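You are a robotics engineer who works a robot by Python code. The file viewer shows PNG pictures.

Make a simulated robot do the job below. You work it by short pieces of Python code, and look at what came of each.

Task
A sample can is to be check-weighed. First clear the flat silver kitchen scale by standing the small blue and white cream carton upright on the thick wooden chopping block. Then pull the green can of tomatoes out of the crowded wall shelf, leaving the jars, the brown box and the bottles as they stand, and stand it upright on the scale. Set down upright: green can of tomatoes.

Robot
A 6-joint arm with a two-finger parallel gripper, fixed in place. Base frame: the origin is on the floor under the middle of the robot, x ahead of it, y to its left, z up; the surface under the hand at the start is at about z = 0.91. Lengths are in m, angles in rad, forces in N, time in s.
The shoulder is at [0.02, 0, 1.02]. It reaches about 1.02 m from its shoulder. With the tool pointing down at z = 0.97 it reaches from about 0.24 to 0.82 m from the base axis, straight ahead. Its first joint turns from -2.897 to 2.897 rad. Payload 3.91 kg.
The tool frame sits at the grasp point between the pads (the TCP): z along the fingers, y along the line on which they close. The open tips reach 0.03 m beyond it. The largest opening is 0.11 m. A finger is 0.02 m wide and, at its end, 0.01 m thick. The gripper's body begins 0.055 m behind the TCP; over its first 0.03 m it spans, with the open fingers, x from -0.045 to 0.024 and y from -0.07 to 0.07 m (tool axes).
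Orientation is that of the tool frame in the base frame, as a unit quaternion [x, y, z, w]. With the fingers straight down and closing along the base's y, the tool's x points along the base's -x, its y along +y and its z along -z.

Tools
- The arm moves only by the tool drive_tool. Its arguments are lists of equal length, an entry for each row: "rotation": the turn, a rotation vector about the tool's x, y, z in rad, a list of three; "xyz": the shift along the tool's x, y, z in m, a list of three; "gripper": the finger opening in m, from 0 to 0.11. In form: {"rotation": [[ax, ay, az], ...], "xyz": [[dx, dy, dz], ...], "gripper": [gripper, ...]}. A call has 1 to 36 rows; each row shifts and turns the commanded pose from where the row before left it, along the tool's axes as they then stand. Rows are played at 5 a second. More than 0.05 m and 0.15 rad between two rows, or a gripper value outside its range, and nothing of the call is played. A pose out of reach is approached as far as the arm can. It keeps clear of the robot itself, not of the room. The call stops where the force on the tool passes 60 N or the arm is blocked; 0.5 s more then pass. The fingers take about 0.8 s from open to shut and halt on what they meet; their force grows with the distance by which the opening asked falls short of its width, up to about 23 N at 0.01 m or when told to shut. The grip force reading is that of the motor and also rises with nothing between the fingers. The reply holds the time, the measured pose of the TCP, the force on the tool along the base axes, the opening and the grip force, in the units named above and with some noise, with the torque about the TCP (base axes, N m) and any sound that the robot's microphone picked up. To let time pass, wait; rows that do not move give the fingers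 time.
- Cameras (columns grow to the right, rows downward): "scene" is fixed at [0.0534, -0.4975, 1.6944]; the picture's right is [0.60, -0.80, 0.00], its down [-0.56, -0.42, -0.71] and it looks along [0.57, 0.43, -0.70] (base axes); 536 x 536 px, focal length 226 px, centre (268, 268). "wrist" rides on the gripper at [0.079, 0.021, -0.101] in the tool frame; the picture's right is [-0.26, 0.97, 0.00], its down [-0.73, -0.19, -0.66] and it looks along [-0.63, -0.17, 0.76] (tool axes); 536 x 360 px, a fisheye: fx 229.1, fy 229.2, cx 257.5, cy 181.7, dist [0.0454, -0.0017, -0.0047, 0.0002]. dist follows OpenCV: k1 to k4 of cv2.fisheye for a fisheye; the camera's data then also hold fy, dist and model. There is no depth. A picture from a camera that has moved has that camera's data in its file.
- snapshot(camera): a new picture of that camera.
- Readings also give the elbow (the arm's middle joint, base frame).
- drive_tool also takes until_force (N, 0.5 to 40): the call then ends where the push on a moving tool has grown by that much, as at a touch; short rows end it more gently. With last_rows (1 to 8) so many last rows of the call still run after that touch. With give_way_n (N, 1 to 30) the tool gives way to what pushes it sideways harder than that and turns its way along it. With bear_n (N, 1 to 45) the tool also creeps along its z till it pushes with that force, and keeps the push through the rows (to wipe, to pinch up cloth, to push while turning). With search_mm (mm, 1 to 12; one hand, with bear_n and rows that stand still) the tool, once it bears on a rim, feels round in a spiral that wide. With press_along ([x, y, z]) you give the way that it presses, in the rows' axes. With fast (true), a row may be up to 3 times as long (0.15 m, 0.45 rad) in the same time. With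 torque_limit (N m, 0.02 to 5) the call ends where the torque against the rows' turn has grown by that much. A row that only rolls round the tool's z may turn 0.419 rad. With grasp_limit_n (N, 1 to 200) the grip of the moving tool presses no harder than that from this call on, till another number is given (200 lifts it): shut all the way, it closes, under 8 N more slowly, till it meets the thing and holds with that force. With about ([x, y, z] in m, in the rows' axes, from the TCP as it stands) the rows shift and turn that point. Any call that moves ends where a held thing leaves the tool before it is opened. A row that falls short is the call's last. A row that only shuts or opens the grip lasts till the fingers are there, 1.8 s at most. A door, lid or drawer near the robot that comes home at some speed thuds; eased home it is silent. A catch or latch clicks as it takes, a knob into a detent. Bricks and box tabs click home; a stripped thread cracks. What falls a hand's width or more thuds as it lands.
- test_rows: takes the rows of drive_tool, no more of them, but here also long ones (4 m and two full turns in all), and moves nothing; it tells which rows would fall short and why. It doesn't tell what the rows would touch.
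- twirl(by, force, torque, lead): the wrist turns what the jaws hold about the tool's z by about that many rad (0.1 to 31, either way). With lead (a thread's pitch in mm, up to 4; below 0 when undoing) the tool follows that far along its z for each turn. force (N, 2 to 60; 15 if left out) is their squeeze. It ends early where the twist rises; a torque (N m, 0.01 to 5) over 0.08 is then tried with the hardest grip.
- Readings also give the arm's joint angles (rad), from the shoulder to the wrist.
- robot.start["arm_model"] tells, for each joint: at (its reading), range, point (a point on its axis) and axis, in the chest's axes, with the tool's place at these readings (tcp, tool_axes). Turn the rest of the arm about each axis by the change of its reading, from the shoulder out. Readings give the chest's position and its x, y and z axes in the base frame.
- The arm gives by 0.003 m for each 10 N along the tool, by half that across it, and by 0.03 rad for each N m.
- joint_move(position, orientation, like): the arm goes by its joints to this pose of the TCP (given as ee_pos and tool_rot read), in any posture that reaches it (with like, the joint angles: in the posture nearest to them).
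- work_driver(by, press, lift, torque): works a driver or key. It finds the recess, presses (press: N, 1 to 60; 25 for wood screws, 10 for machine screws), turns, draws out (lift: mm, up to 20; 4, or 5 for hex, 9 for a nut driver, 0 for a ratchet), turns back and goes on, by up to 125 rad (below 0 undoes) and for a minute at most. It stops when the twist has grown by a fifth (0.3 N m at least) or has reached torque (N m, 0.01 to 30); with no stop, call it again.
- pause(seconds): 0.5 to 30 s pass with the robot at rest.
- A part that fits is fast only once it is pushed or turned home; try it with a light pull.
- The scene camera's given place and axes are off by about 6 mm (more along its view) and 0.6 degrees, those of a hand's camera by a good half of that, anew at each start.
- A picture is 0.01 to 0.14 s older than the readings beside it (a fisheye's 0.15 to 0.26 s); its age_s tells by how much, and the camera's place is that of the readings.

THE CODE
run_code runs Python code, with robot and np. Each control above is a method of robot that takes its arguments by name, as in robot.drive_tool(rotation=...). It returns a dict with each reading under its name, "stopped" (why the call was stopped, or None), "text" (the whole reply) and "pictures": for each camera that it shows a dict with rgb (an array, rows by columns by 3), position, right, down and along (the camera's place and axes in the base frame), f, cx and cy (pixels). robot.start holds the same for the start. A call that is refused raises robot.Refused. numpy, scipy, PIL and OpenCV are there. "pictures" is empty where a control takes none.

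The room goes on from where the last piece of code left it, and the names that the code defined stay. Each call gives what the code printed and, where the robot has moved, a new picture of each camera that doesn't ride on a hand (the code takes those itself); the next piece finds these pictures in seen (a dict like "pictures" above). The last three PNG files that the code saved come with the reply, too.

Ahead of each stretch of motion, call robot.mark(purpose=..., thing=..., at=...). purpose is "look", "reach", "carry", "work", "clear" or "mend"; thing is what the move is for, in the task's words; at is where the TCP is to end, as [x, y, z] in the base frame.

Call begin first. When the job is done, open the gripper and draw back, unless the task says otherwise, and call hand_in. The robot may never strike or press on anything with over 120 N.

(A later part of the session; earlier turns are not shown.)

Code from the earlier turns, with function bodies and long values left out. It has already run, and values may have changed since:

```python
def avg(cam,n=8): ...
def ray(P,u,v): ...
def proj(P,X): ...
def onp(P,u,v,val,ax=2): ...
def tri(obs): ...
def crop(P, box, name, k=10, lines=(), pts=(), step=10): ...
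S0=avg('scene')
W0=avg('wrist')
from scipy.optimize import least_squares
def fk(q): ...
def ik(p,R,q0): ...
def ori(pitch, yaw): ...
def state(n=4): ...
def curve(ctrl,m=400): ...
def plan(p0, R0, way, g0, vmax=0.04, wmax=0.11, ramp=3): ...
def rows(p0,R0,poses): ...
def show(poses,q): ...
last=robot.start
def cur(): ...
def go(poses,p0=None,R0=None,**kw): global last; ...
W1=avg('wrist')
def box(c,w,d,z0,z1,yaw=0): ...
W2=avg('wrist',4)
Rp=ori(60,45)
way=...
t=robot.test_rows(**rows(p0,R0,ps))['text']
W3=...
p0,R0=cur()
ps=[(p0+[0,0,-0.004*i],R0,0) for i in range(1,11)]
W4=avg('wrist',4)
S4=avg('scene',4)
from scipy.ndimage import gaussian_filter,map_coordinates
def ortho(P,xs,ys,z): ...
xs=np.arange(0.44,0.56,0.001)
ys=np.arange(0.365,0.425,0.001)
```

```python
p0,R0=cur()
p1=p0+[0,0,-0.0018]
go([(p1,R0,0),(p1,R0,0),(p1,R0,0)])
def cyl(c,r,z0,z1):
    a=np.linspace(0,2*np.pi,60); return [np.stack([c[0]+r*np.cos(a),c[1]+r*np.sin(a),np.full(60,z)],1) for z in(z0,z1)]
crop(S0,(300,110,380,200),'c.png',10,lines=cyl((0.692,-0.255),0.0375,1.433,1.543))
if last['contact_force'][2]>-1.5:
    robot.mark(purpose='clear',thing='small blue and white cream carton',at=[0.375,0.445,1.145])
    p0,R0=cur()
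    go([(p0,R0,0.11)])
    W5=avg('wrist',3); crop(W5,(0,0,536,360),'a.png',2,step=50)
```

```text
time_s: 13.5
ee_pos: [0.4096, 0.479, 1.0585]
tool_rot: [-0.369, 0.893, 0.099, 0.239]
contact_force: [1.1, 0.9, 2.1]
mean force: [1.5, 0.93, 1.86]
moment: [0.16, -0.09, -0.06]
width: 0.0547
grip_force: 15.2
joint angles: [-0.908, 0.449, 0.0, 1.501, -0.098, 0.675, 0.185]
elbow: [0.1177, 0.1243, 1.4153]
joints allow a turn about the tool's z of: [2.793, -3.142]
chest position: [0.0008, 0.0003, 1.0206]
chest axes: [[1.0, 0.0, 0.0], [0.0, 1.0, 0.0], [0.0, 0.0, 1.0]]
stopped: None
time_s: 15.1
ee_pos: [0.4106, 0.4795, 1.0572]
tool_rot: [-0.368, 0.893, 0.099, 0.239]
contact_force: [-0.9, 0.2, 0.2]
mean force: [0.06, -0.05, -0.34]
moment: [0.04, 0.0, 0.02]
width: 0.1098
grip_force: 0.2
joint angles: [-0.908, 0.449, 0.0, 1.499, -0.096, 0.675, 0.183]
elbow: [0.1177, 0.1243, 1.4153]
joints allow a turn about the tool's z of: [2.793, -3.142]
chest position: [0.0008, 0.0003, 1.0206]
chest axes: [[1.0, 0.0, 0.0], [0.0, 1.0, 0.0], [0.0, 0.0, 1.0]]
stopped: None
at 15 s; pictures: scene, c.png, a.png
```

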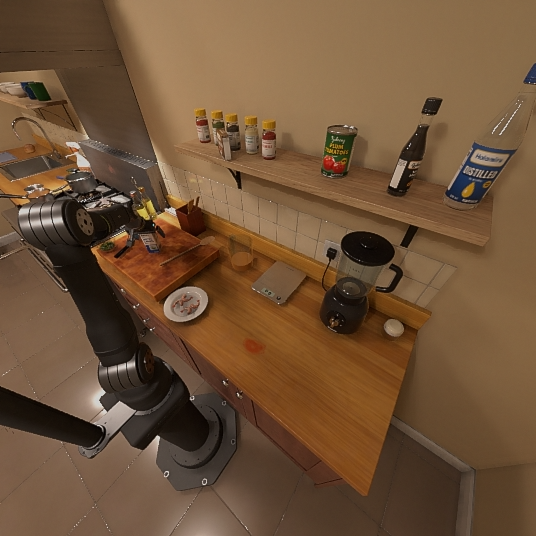

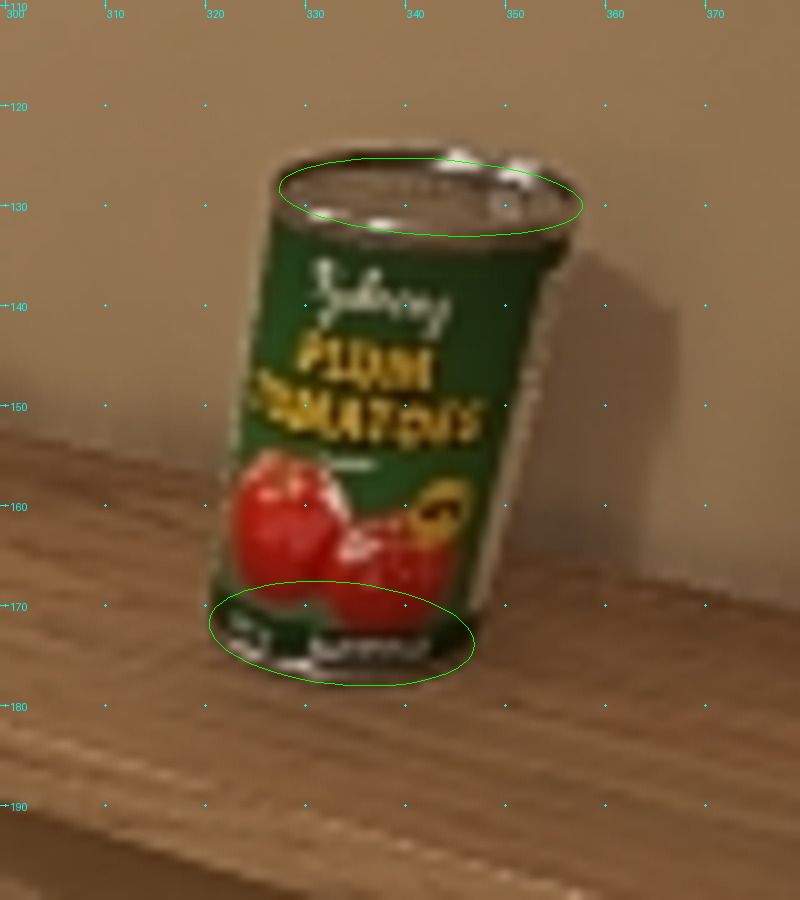

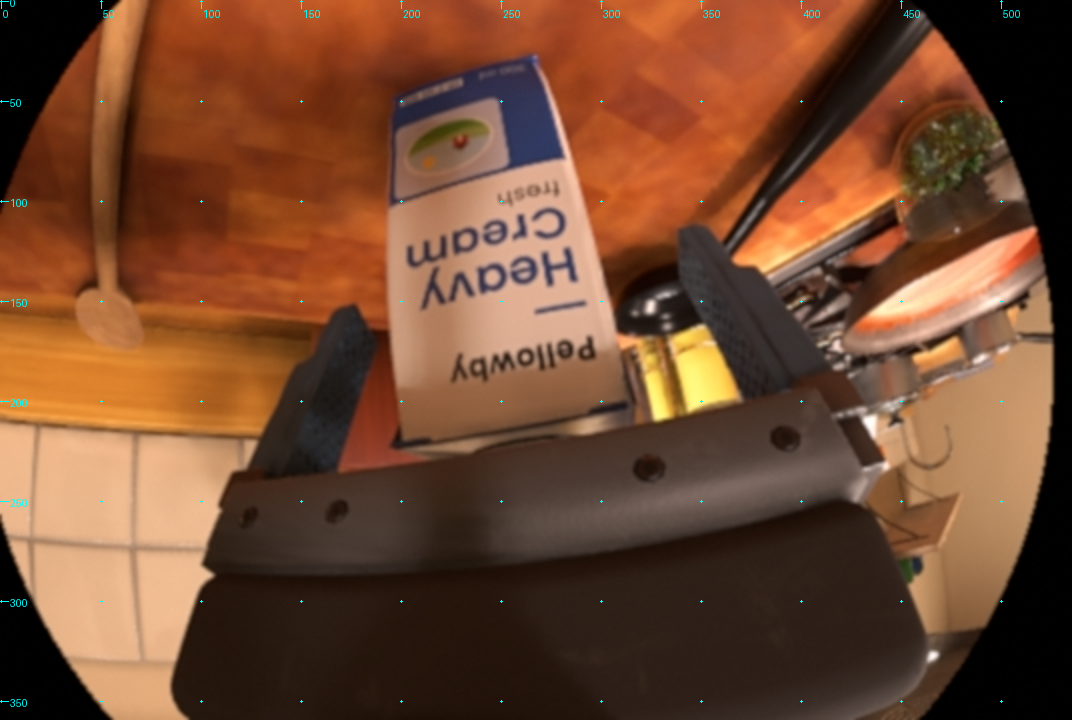

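```python
p0,R0=cur()
pb=p0-0.095*R0.apply([0,0,1])
robot.mark(purpose='clear',thing='small blue and white cream carton',at=pb.tolist())
go(plan(p0,R0,[(pb,R0,0.11)],0.11,vmax=0.04,ramp=2))
Can=np.array([0.692,-0.254,1.433]); yawk=np.degrees(np.arctan2(Can[1],Can[0]-0.02)); Rk=ori(30,yawk)
rad=np.array([np.cos(np.radians(yawk)),np.sin(np.radians(yawk)),0])
Gk=Can+[0,0,0.062]-0.012*Rk.apply([0,0,1])
prek=Gk-0.115*rad+[0,0,0.05]
p0,R0=cur()
way=[(np.array([0.37,0.40,1.23]),ori(56,40),0.11),(np.array([0.44,0.14,1.44]),ori(43,15),0.11),(prek-0.085*rad+[0,0.02,0.02],ori(30,yawk+2),0.11),(prek,Rk,0.11)]
ps=plan(p0,R0,way,0.11,vmax=0.046,ramp=3)
q=show(ps,last['joint angles']);show([(Gk,Rk,0),(Gk+[0,0,0.02],Rk,0)],q)
print(robot.test_rows(**rows(p0,R0,ps+[(Gk,Rk,0.11),(Gk+[0,0,0.02],Rk,0.11)]))['text'])
W6=avg('wrist',3); crop(W6,(0,0,536,360),'a.png',2,step=50)
```

```text
time_s: 16.5
ee_pos: [0.3744, 0.4457, 1.1373]
tool_rot: [-0.369, 0.893, 0.1, 0.239]
contact_force: [0.1, -0.9, 0.8]
moment: [0.03, 0.01, 0.01]
width: 0.1098
grip_force: 0.1
joint angles: [-0.923, 0.274, 0.0, 1.518, -0.093, 0.834, 0.183]
elbow: [0.071, 0.0644, 1.433]
joints allow a turn about the tool's z of: [2.793, -3.142]
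chest position: [0.0008, 0.0003, 1.0206]
chest axes: [[1.0, 0.0, 0.0], [0.0, 1.0, 0.0], [0.0, 0.0, 1.0]]
stopped: None
[0.374 0.442 1.145] 0.11 q [-0.92  0.26  1.52 -0.1   0.84  0.19] wr [0.3  0.37 1.32] 0.0
[0.374 0.43  1.166] 0.11 q [-0.91  0.22  1.52 -0.11  0.87  0.2 ] wr [0.3  0.36 1.34] 0.0
[0.376 0.408 1.197] 0.11 q [-0.89  0.16  1.51 -0.12  0.91  0.22] wr [0.29 0.34 1.37] 0.0
[0.38  0.38  1.231] 0.11 q [-0.86  0.1   1.5  -0.14  0.96  0.23] wr [0.29 0.31 1.4 ] 0.0
[0.385 0.35  1.263] 0.11 q [-0.81  0.04  1.49 -0.15  1.    0.24] wr [0.29 0.28 1.43] 0.0
[0.393 0.319 1.293] 0.11 q [-0.76 -0.01  1.47 -0.15  1.04  0.23] wr [0.28 0.25 1.45] 0.0
[0.401 0.286 1.322] 0.11 q [-0.7  -0.05  1.44 -0.15  1.07  0.22] wr [0.29 0.22 1.48] 0.0
[0.41  0.252 1.349] 0.11 q [-0.63 -0.08  1.41 -0.14  1.1   0.19] wr [0.29 0.2  1.5 ] 0.0
[0.419 0.218 1.375] 0.11 q [-0.55 -0.11  1.38 -0.13  1.13  0.17] wr [0.29 0.17 1.52] 0.0
[0.427 0.182 1.4  ] 0.11 q [-0.47 -0.12  1.34 -0.12  1.16  0.14] wr [0.29 0.14 1.55] 0.0
[0.436 0.146 1.424] 0.11 q [-0.38 -0.13  1.29 -0.11  1.18  0.11] wr [0.29 0.11 1.56] 0.0
[0.444 0.108 1.446] 0.11 q [-0.29 -0.14  1.25 -0.09  1.19  0.08] wr [0.29 0.08 1.58] 0.0
[0.452 0.07  1.467] 0.11 q [-0.19 -0.13  1.2  -0.07  1.2   0.06] wr [0.3  0.05 1.6 ] 0.0
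[0.46  0.031 1.487] 0.11 q [-0.09 -0.12  1.15 -0.05  1.21  0.03] wr [0.3  0.03 1.61] 0.0
[ 0.467 -0.008  1.505] 0.11 q [ 0.   -0.09  1.09 -0.03  1.21  0.01] wr [ 0.3  -0.    1.63] 0.0
[ 0.476 -0.048  1.521] 0.11 q [ 0.1  -0.06  1.03 -0.02  1.21 -0.  ] wr [ 0.31 -0.03  1.64] 0.0
[ 0.488 -0.088  1.536] 0.11 q [ 0.18 -0.02  0.96 -0.01  1.2  -0.01] wr [ 0.32 -0.06  1.65] 0.0
[ 0.504 -0.127  1.548] 0.11 q [ 0.26  0.04  0.89  0.    1.2  -0.01] wr [ 0.34 -0.08  1.66] 0.0
[ 0.527 -0.165  1.555] 0.11 q [ 0.32  0.12  0.8   0.    1.19 -0.01] wr [ 0.36 -0.11  1.66] 0.0
[ 0.552 -0.192  1.555] 0.11 q [ 0.35  0.2   0.72  0.    1.18 -0.  ] wr [ 0.38 -0.13  1.66] 0.0
[ 0.569 -0.206  1.552] 0.11 q [ 0.36  0.25  0.67  0.    1.18 -0.  ] wr [ 0.4  -0.14  1.65] 0.0
[ 0.575 -0.21   1.551] 0.11 q [0.36 0.26 0.65 0.   1.18 0.  ] wr [ 0.41 -0.15  1.65] 0.0
[ 0.682 -0.25   1.501] 0 q [0.36 0.53 0.43 0.   1.14 0.  ] wr [ 0.52 -0.19  1.6 ] 0.0
[ 0.682 -0.25   1.521] 0 q [0.36 0.58 0.28 0.   1.23 0.  ] wr [ 0.52 -0.19  1.62] 0.0
every row is in reach
at 17 s; pictures: scene, a.png
```

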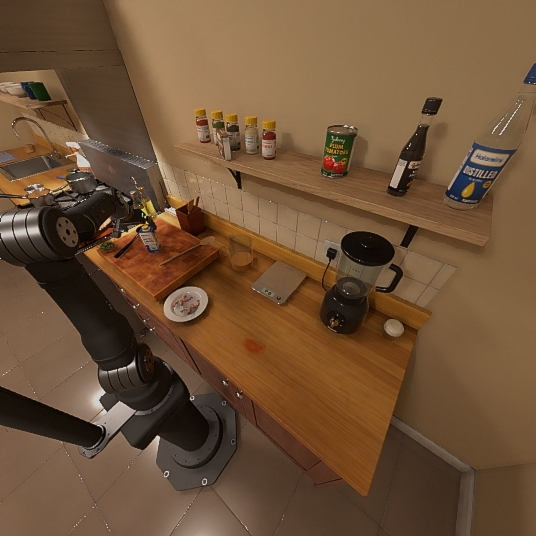

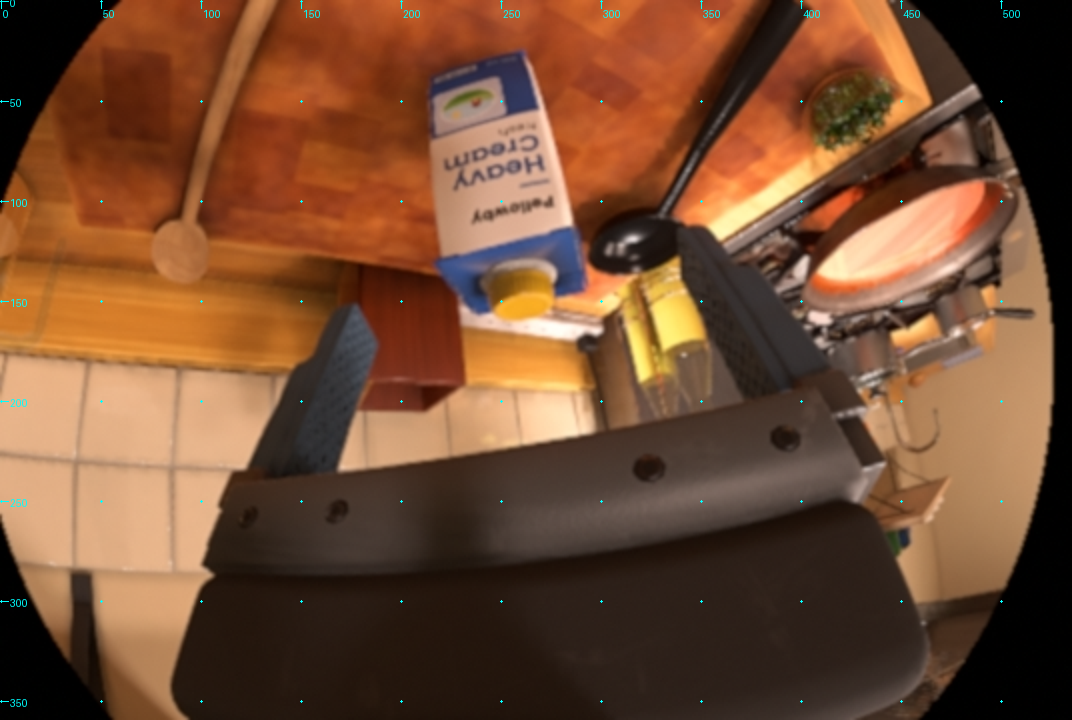

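```python
Rk=ori(28,yawk)
way[-1]=(prek+[0,0,-0.005],Rk,0.11); way[-2]=(way[-2][0]+[0,0,-0.005],ori(29,yawk+2),0.11)
ps=plan(p0,R0,way,0.11,vmax=0.046,ramp=3)
robot.mark(purpose='reach',thing='green can of tomatoes',at=Gk.tolist())
go(ps,grasp_limit_n=200)
W7=avg('wrist');S7=avg('scene')
crop(W7,(0,0,536,360),'a.png',3,step=50,lines=cyl(Can,0.0375,1.433,1.543)+[np.array([[x,y,1.433] for y in np.linspace(-0.63,0.32,50)]) for x in(0.578,0.785)])
crop(W7,(190,30,340,200),'b.png',7)
crop(S7,(240,80,380,200),'c.png',8)
```

```text
time_s: 21.3
ee_pos: [0.5801, -0.2058, 1.5532]
tool_rot: [0.151, 0.844, -0.094, 0.506]
contact_force: [0.0, 0.6, 1.6]
moment: [-0.01, 0.02, -0.01]
width: 0.1098
grip_force: 0.1
joint angles: [0.347, 0.255, 0.0, 0.675, -0.01, 1.131, 0.003]
elbow: [0.0907, -0.0279, 1.437]
joints allow a turn about the tool's z of: [2.967, -2.967]
chest position: [0.0008, 0.0003, 1.0206]
chest axes: [[1.0, 0.0, 0.0001], [0.0, 1.0, -0.0001], [-0.0001, 0.0001, 1.0]]
stopped: None
at 21 s; pictures: scene, a.png, b.png, c.png
```

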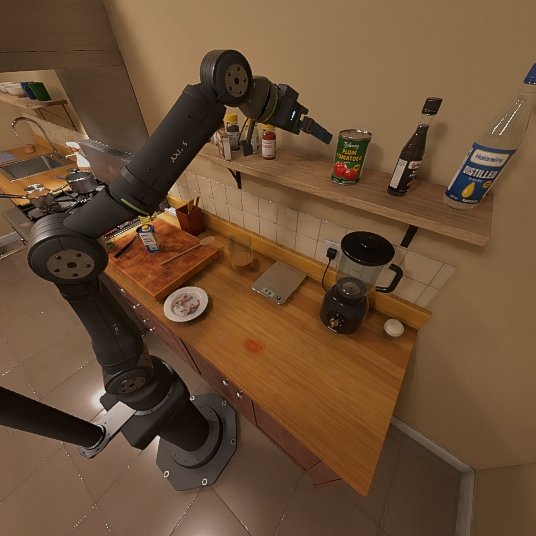

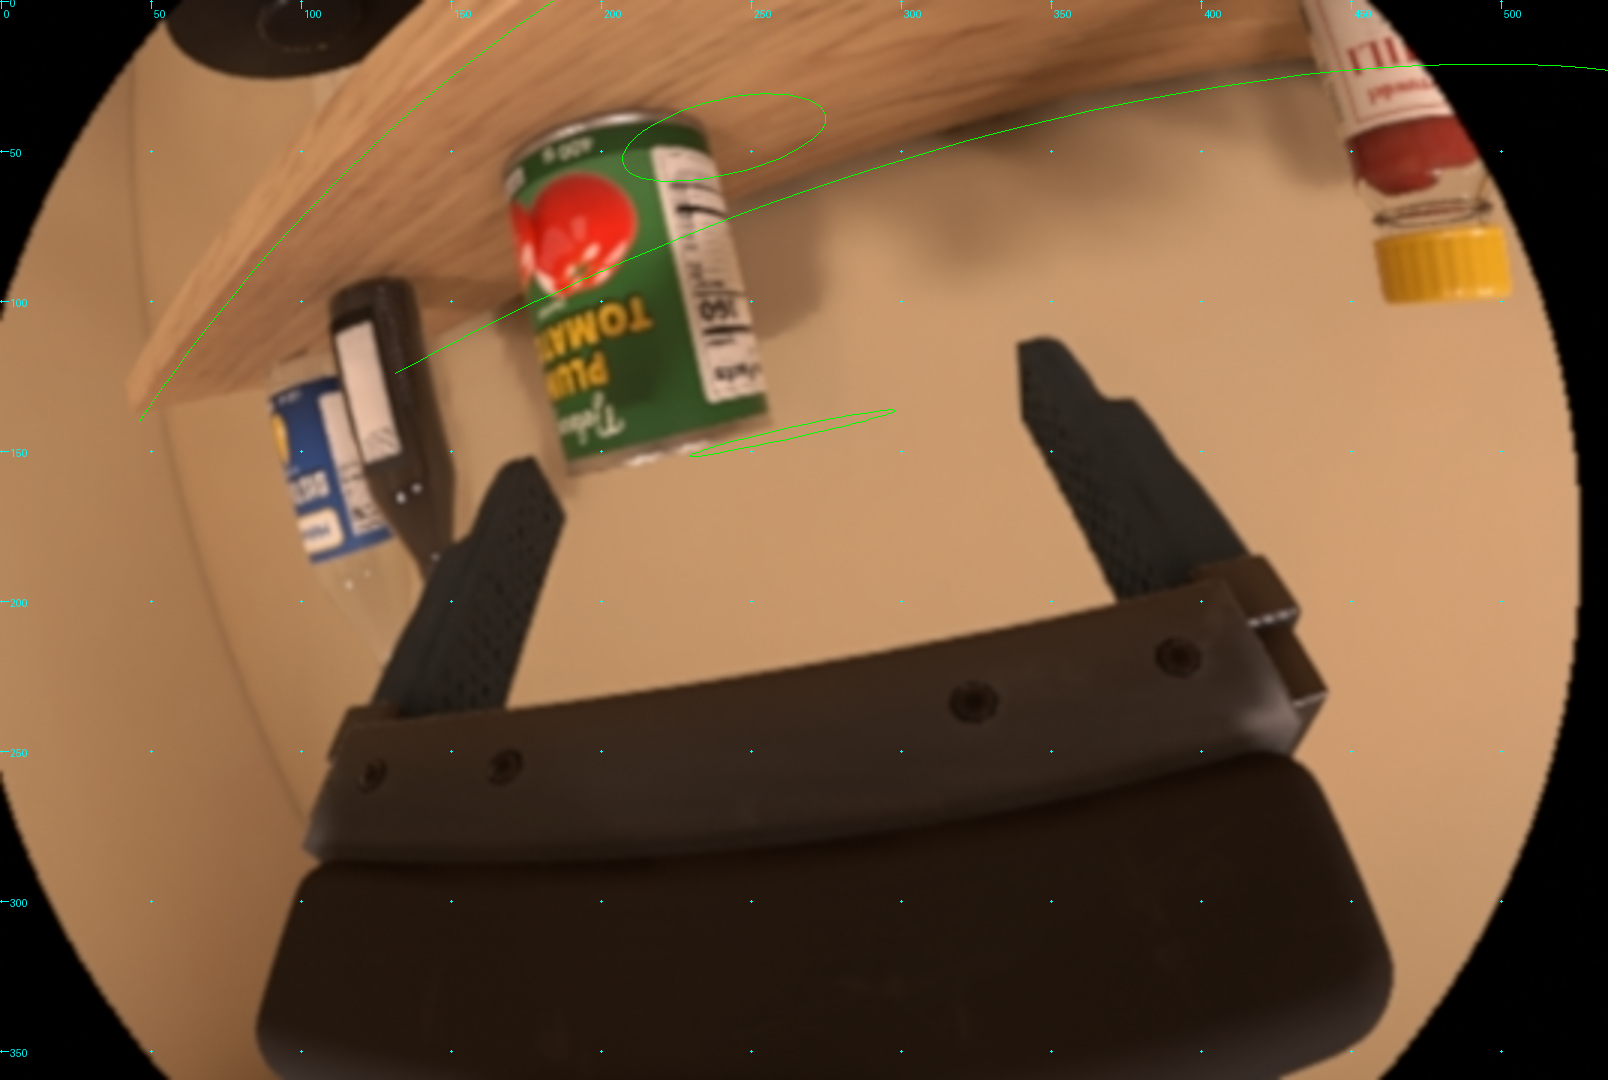

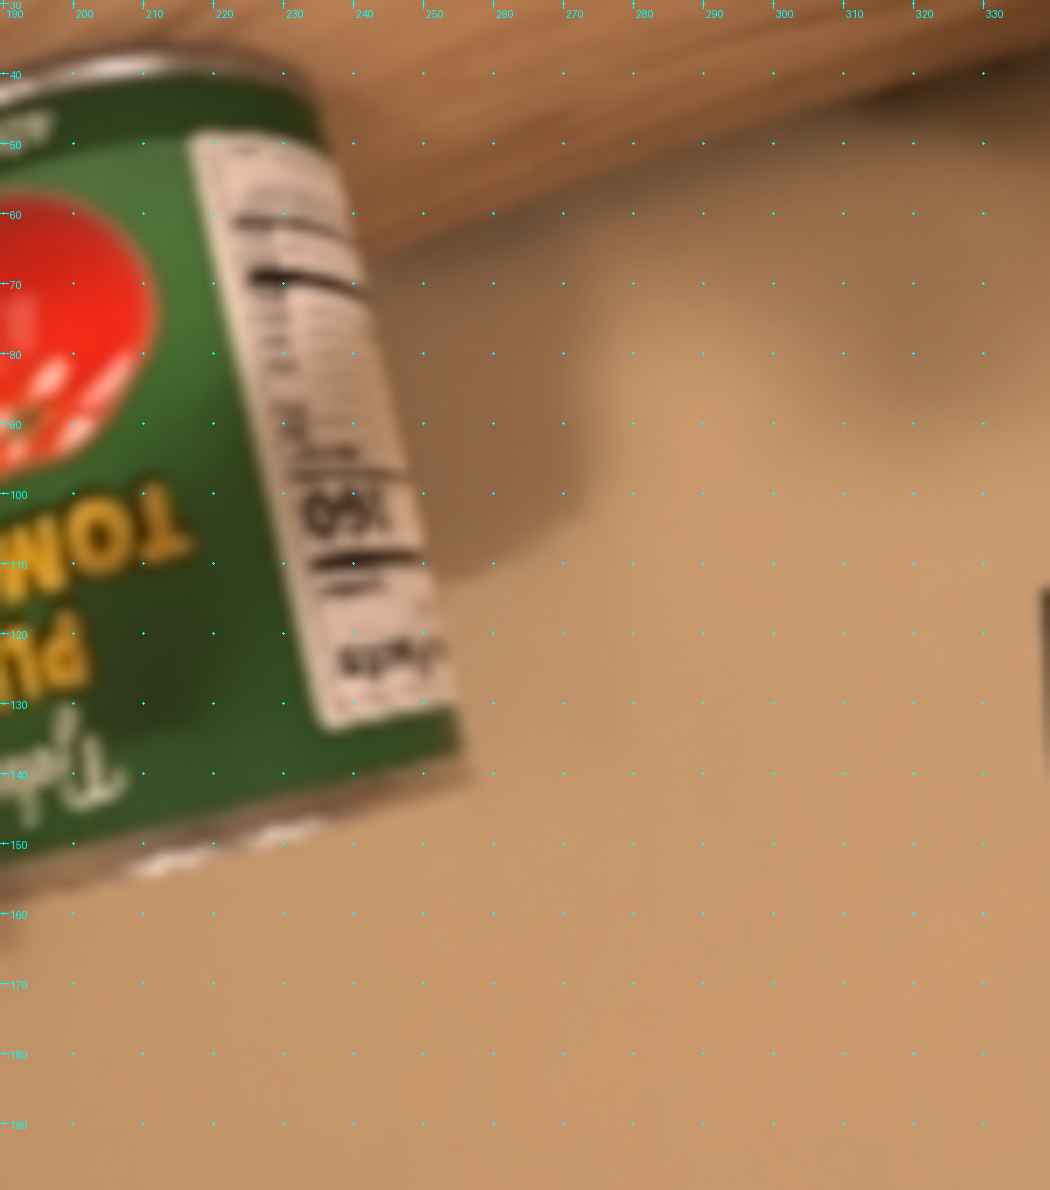

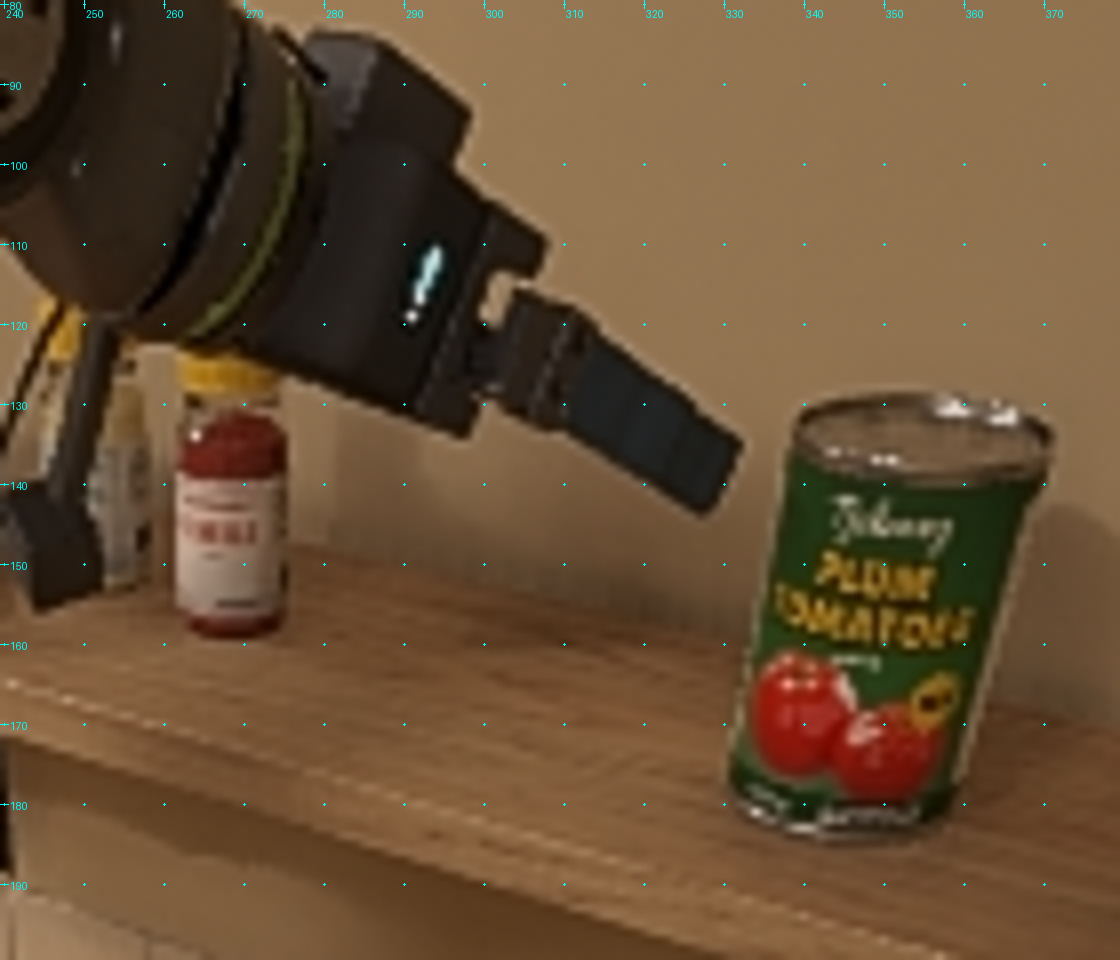

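```python
import time; time.sleep(1.5)
W8=avg('wrist');S8=avg('scene')
print('change',np.abs(S8['rgb'][120:190,320:380].astype(float)-S7['rgb'][120:190,320:380]).mean(),np.abs(S8['rgb'][120:190,320:380].astype(float)-S0['rgb'][120:190,320:380]).mean())
print(W7['position'],W8['position'])
obs=[(W8,1,[(188.3,158.5),(257.3,141.5)]),(W8,0,[(167.5,56),(175,48.5),(190,40.3),(210,35.5),(222,36),(232,40)]),
     (S8,1,[(338.3,133),(345,129.5),(355,128.7),(366,130.7),(371.2,135),(358,138.3),(347,137)]),(S8,0,[(330.3,177.5),(334,182),(345,184.8),(354,183.5),(358.5,180.5)])]
def f(x):
    a=np.linspace(0,2*np.pi,2000);res=[]
    for P,top,pts in obs:
        uv=proj(P,np.stack([x[0]+x[3]*np.cos(a),x[1]+x[3]*np.sin(a),np.full(len(a),x[2]+top*x[4])],1))
        res+=[np.linalg.norm(uv-p,axis=1).min() for p in pts]
    return np.array(res)
r=least_squares(f,[0.67,-0.295,1.433,0.0375,0.11],diff_step=1e-4);print(r.x,r.fun.round(1))
X=r.x
print('shelf corner',tri([(S0,489,237),(W8,45,137.5)]))
print('jar cap',tri([(S0,268.5,120.5),(W8,482.5,100)]))
print('T',tri([(S8,337.5,153.3),(W8,216.5,107.5)]))
p,R=cur()
crop(W8,(140,10,290,180),'a.png',6,lines=cyl(X,X[3],X[2],X[2]+X[4]))
crop(S8,(290,110,390,200),'b.png',9,lines=cyl(X,X[3],X[2],X[2]+X[4]),pts=[p+R.apply([a,-b,0.03]) for a in(.01,-.01) for b in(.055,.065)])
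```

```text
change 0.29793650793650794 25.911349206349207
[ 0.47   -0.1423  1.5306] [ 0.47   -0.1423  1.5306]
[ 0.6751 -0.2943  1.4273  0.04    0.1135] [1.5 0.6 0.  0.1 0.7 1.2 0.7 0.8 0.6 0.5 1.2 1.  0.5 0.6 0.7 0.7 1.7 1.6
 2.  0.3]
shelf corner (array([ 0.5773, -0.6244,  1.4331]), [array([-1.7,  2. ]), array([1.2, 1.8])])
jar cap (array([ 0.6743, -0.0368,  1.5355]), [array([0.9, 1. ]), array([3.4, 2.6])])
T (array([ 0.6481, -0.2716,  1.4987]), [array([-0.1,  0.4]), array([0.4, 0.8])])
at 21 s; pictures: a.png, b.png
```

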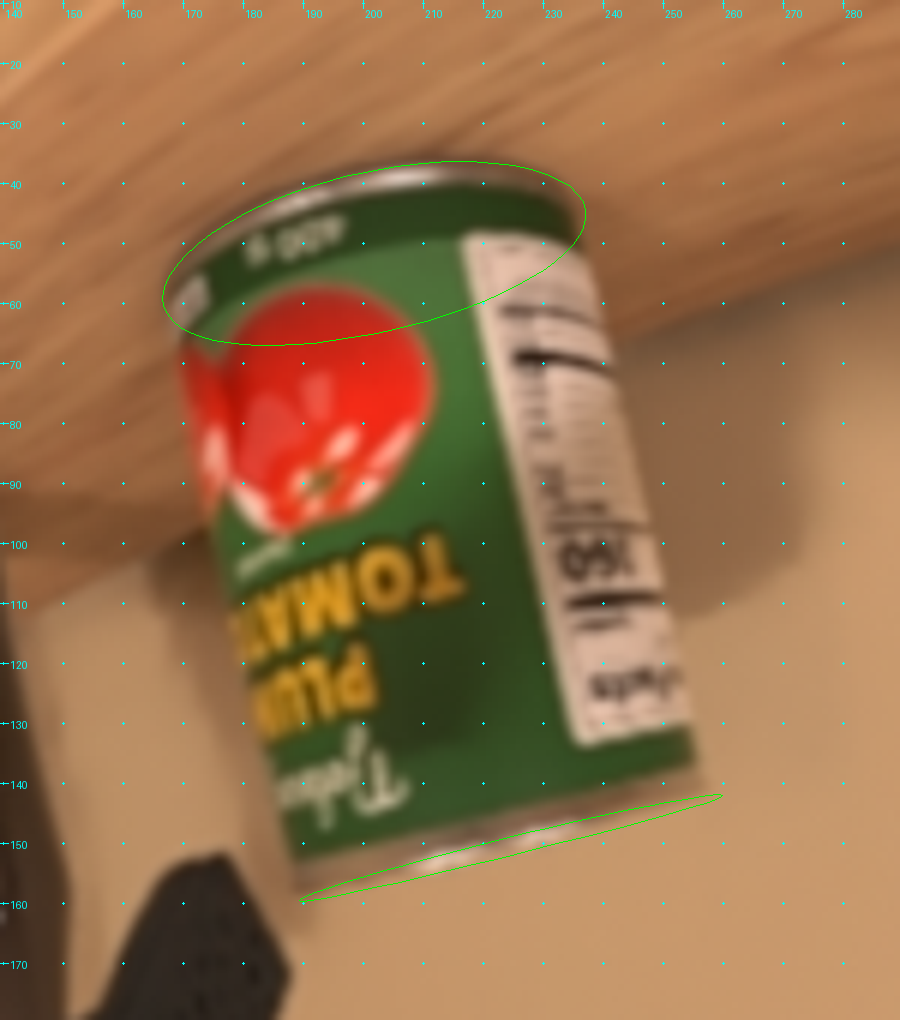

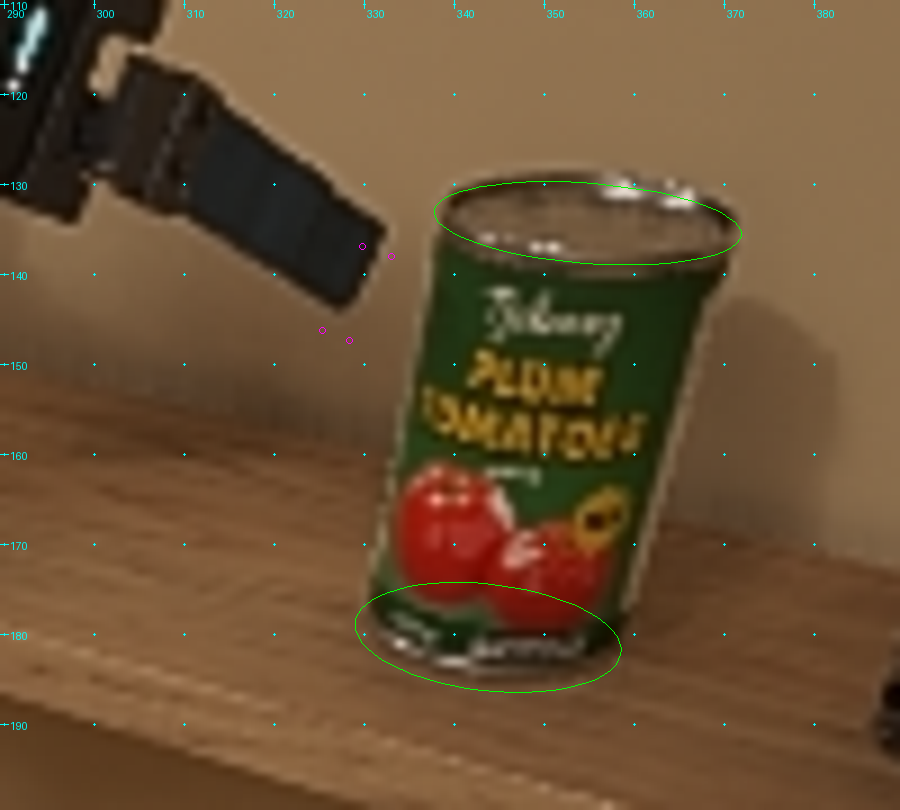

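```python
def f(x):
    a=np.linspace(0,2*np.pi,4000);res=[]
    for P,top,pts in obs:
        uv=proj(P,np.stack([x[0]+x[3]*np.cos(a),x[1]+x[3]*np.sin(a),np.full(len(a),x[2]+top*x[4])],1))
        if P is S8: uv=uv+[0,-1.8]
        if P is W8 and top: res+=[uv[:,0].min()-pts[0][0],uv[:,0].max()-pts[1][0]]
        res+=[np.linalg.norm(uv-p,axis=1).min() for p in pts]
    return np.r_[res,(x[3]-0.0375)*1500,(x[4]-0.11)*500]
r=least_squares(f,[0.67,-0.29,1.43,0.0375,0.11],diff_step=1e-4);print(r.x,r.fun.round(1))
X=r.x; Can=X[:3].copy()
assert np.linalg.norm(Can-[0.671,-0.292,1.429])<0.008
yawk=np.degrees(np.arctan2(Can[1],Can[0]-0.02)); Rk=ori(29,yawk)
rad=np.array([np.cos(np.radians(yawk)),np.sin(np.radians(yawk)),0])
Gk=Can+[0,0,0.063]-0.012*Rk.apply([0,0,1])
p0,R0=cur()
ps=plan(p0,R0,[(Gk-0.085*rad+[0,0,0.035],Rk,0.11),(Gk,Rk,0.11)],0.11,vmax=0.022,ramp=2)
show(ps,last['joint angles'])
robot.mark(purpose='reach',thing='green can of tomatoes',at=Gk.tolist())
go(ps)
W9=avg('wrist');S9=avg('scene')
crop(W9,(0,0,536,360),'a.png',3,step=50,lines=cyl(X,X[3],X[2],X[2]+X[4]))
crop(S9,(260,100,430,220),'b.png',7)
```

```text
[ 0.6735 -0.2948  1.4265  0.0385  0.1125] [ 0.7 -0.2  0.9  0.4  0.5  0.8  0.1  1.   0.8  0.3  0.   0.2  0.5  0.5
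  0.3  0.3  0.2  0.9  0.3  0.1  0.4  0.7  1.4  1.3]
[ 0.581 -0.211  1.551] 0.11 q [ 0.36  0.26  0.67 -0.01  1.13  0.  ] wr [ 0.41 -0.15  1.65] 0.0
[ 0.585 -0.224  1.544] 0.11 q [ 0.38  0.28  0.67 -0.01  1.12  0.  ] wr [ 0.42 -0.16  1.64] 0.0
[ 0.594 -0.239  1.535] 0.11 q [ 0.39  0.3   0.66 -0.    1.11  0.  ] wr [ 0.43 -0.17  1.63] 0.0
[ 0.605 -0.252  1.527] 0.11 q [ 0.41  0.33  0.64 -0.    1.1  -0.  ] wr [ 0.44 -0.18  1.63] 0.0
[ 0.618 -0.264  1.519] 0.11 q [ 0.42  0.37  0.62 -0.    1.09 -0.  ] wr [ 0.45 -0.19  1.62] 0.0
[ 0.633 -0.274  1.511] 0.11 q [ 0.42  0.41  0.59  0.    1.08 -0.  ] wr [ 0.47 -0.2   1.61] 0.0
[ 0.648 -0.283  1.503] 0.11 q [ 0.42  0.45  0.55  0.    1.08 -0.  ] wr [ 0.48 -0.21  1.6 ] 0.0
[ 0.66  -0.289  1.497] 0.11 q [0.42 0.49 0.51 0.   1.08 0.  ] wr [ 0.5  -0.21  1.6 ] 0.0
[ 0.664 -0.291  1.495] 0.11 q [0.42 0.5  0.5  0.   1.08 0.  ] wr [ 0.5  -0.22  1.59] 0.0
time_s: 23.7
ee_pos: [0.663, -0.2923, 1.4961]
tool_rot: [0.181, 0.84, -0.109, 0.5]
contact_force: [-0.5, 0.1, 0.2]
moment: [-0.03, -0.02, -0.1]
width: 0.1099
grip_force: 0.3
joint angles: [0.426, 0.492, 0.0, 0.513, -0.005, 1.063, 0.0]
elbow: [0.1805, -0.0679, 1.4044]
joints allow a turn about the tool's z of: [2.967, -2.967]
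chest position: [0.0007, 0.0003, 1.0206]
chest axes: [[1.0, 0.0, 0.0001], [0.0, 1.0, 0.0], [-0.0001, 0.0, 1.0]]
stopped: None
at 24 s; pictures: scene, a.png, b.png
```

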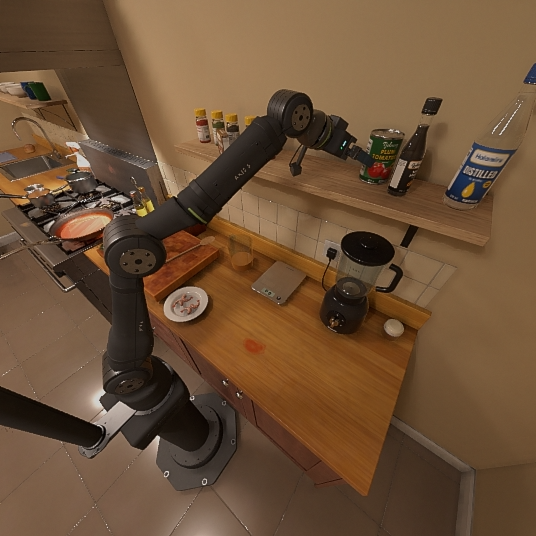

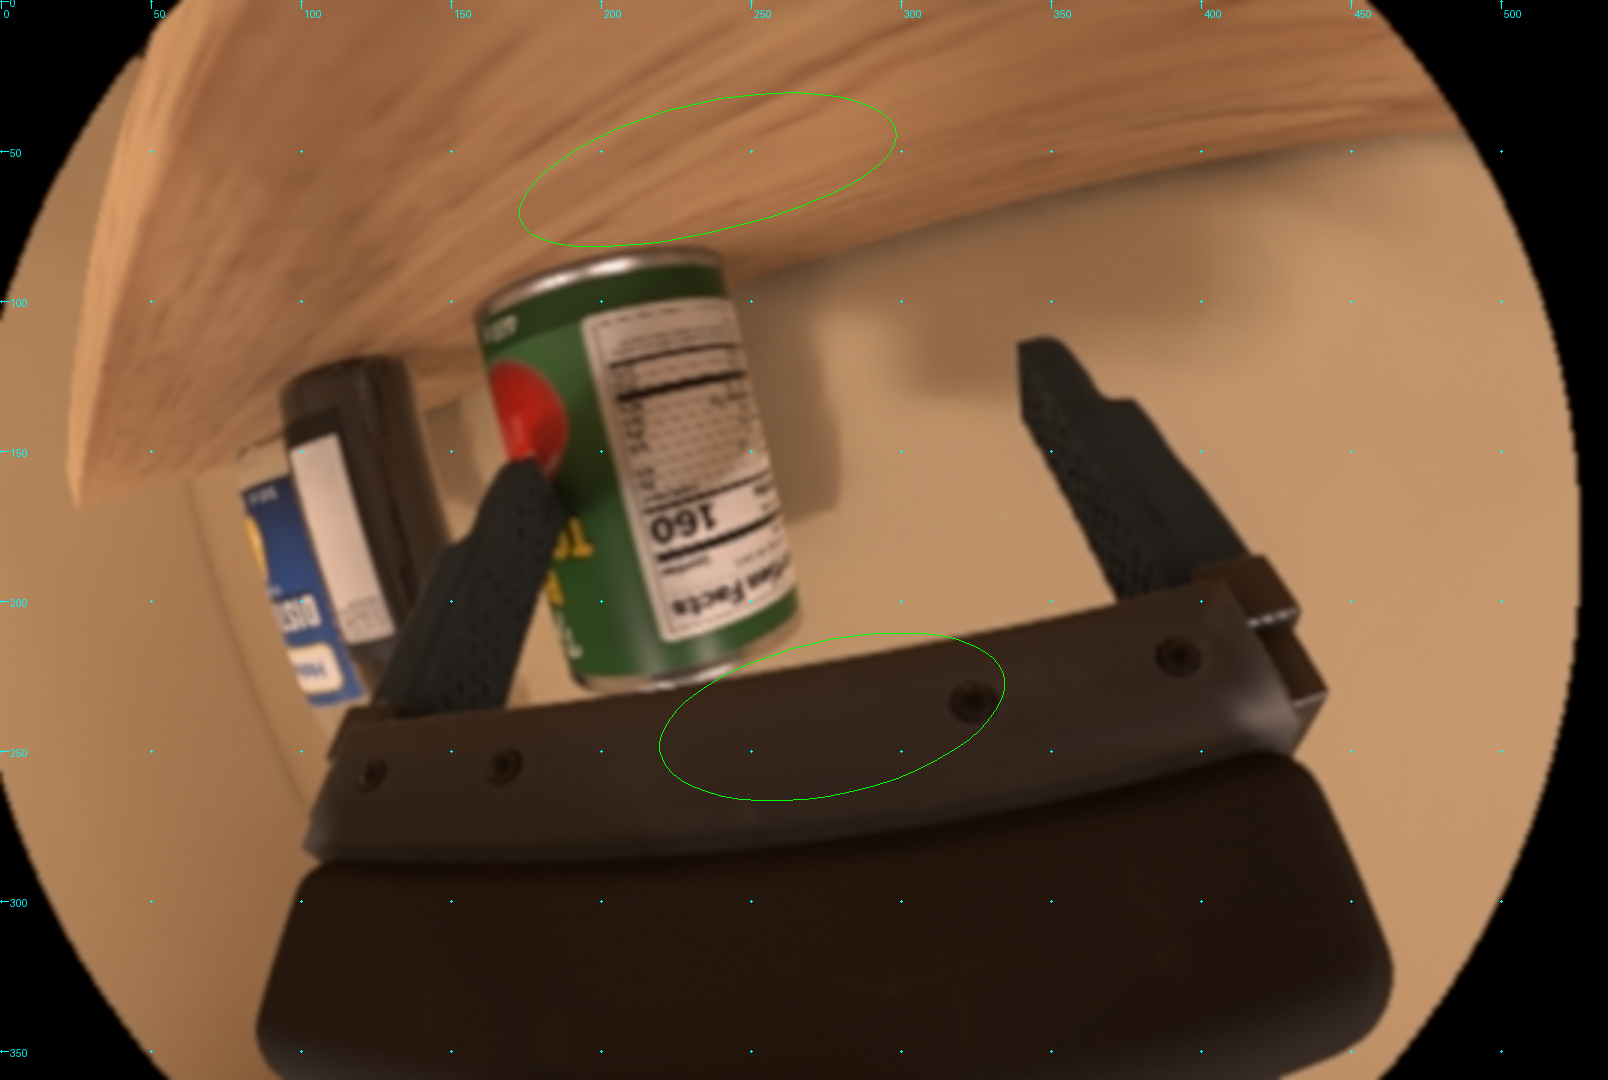

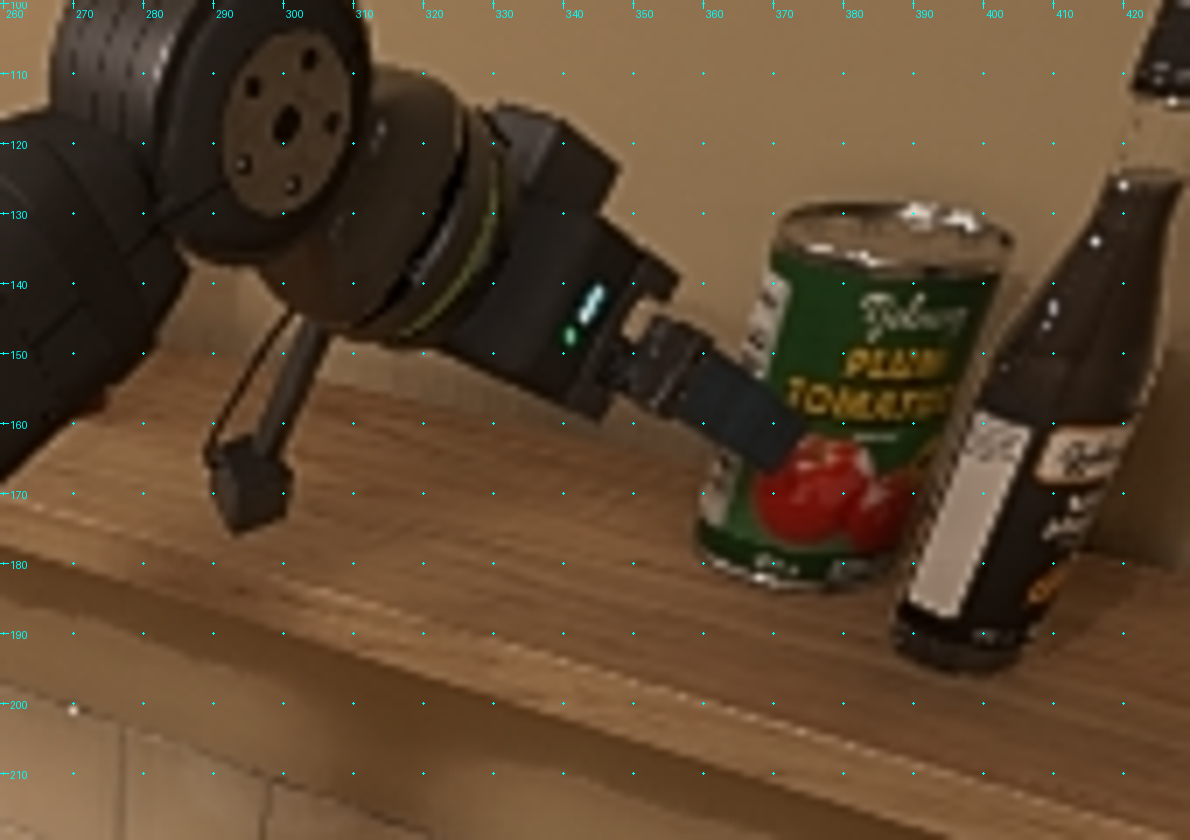

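```python
last=robot.pause(seconds=1.0);print(last['text'])
W10=avg('wrist');S10=avg('scene')
print('change',np.abs(W10['rgb'][70:240,150:280].astype(float)-W9['rgb'][70:240,150:280]).mean(),'bottle',np.abs(S10['rgb'][95:130,415:445].astype(float)-S0['rgb'][95:130,415:445]).mean())
print(W9['position'],W10['position'])
crop(W10,(70,70,290,245),'a.png',6)
crop(S10,(345,115,435,205),'b.png',12)
crop(W8,(80,70,200,210),'c.png',7)
```

```text
time_s: 24.7
ee_pos: [0.663, -0.2922, 1.4961]
tool_rot: [0.181, 0.84, -0.109, 0.499]
contact_force: [-2.0, -1.3, -0.7]
mean force: [-1.23, -0.45, -0.1]
moment: [0.01, 0.0, -0.07]
width: 0.1099
grip_force: 0.8
joint angles: [0.426, 0.492, 0.0, 0.513, -0.003, 1.063, 0.0]
elbow: [0.1805, -0.0679, 1.4044]
chest position: [0.0007, 0.0003, 1.0206]
chest axes: [[1.0, 0.0, 0.0001], [0.0, 1.0, 0.0], [-0.0001, 0.0, 1.0]]
change 5.764781297134238 bottle 1.9673015873015873
[ 0.5563 -0.2192  1.4746] [ 0.5563 -0.2192  1.4746]
at 25 s; pictures: scene, a.png, b.png, c.png
```

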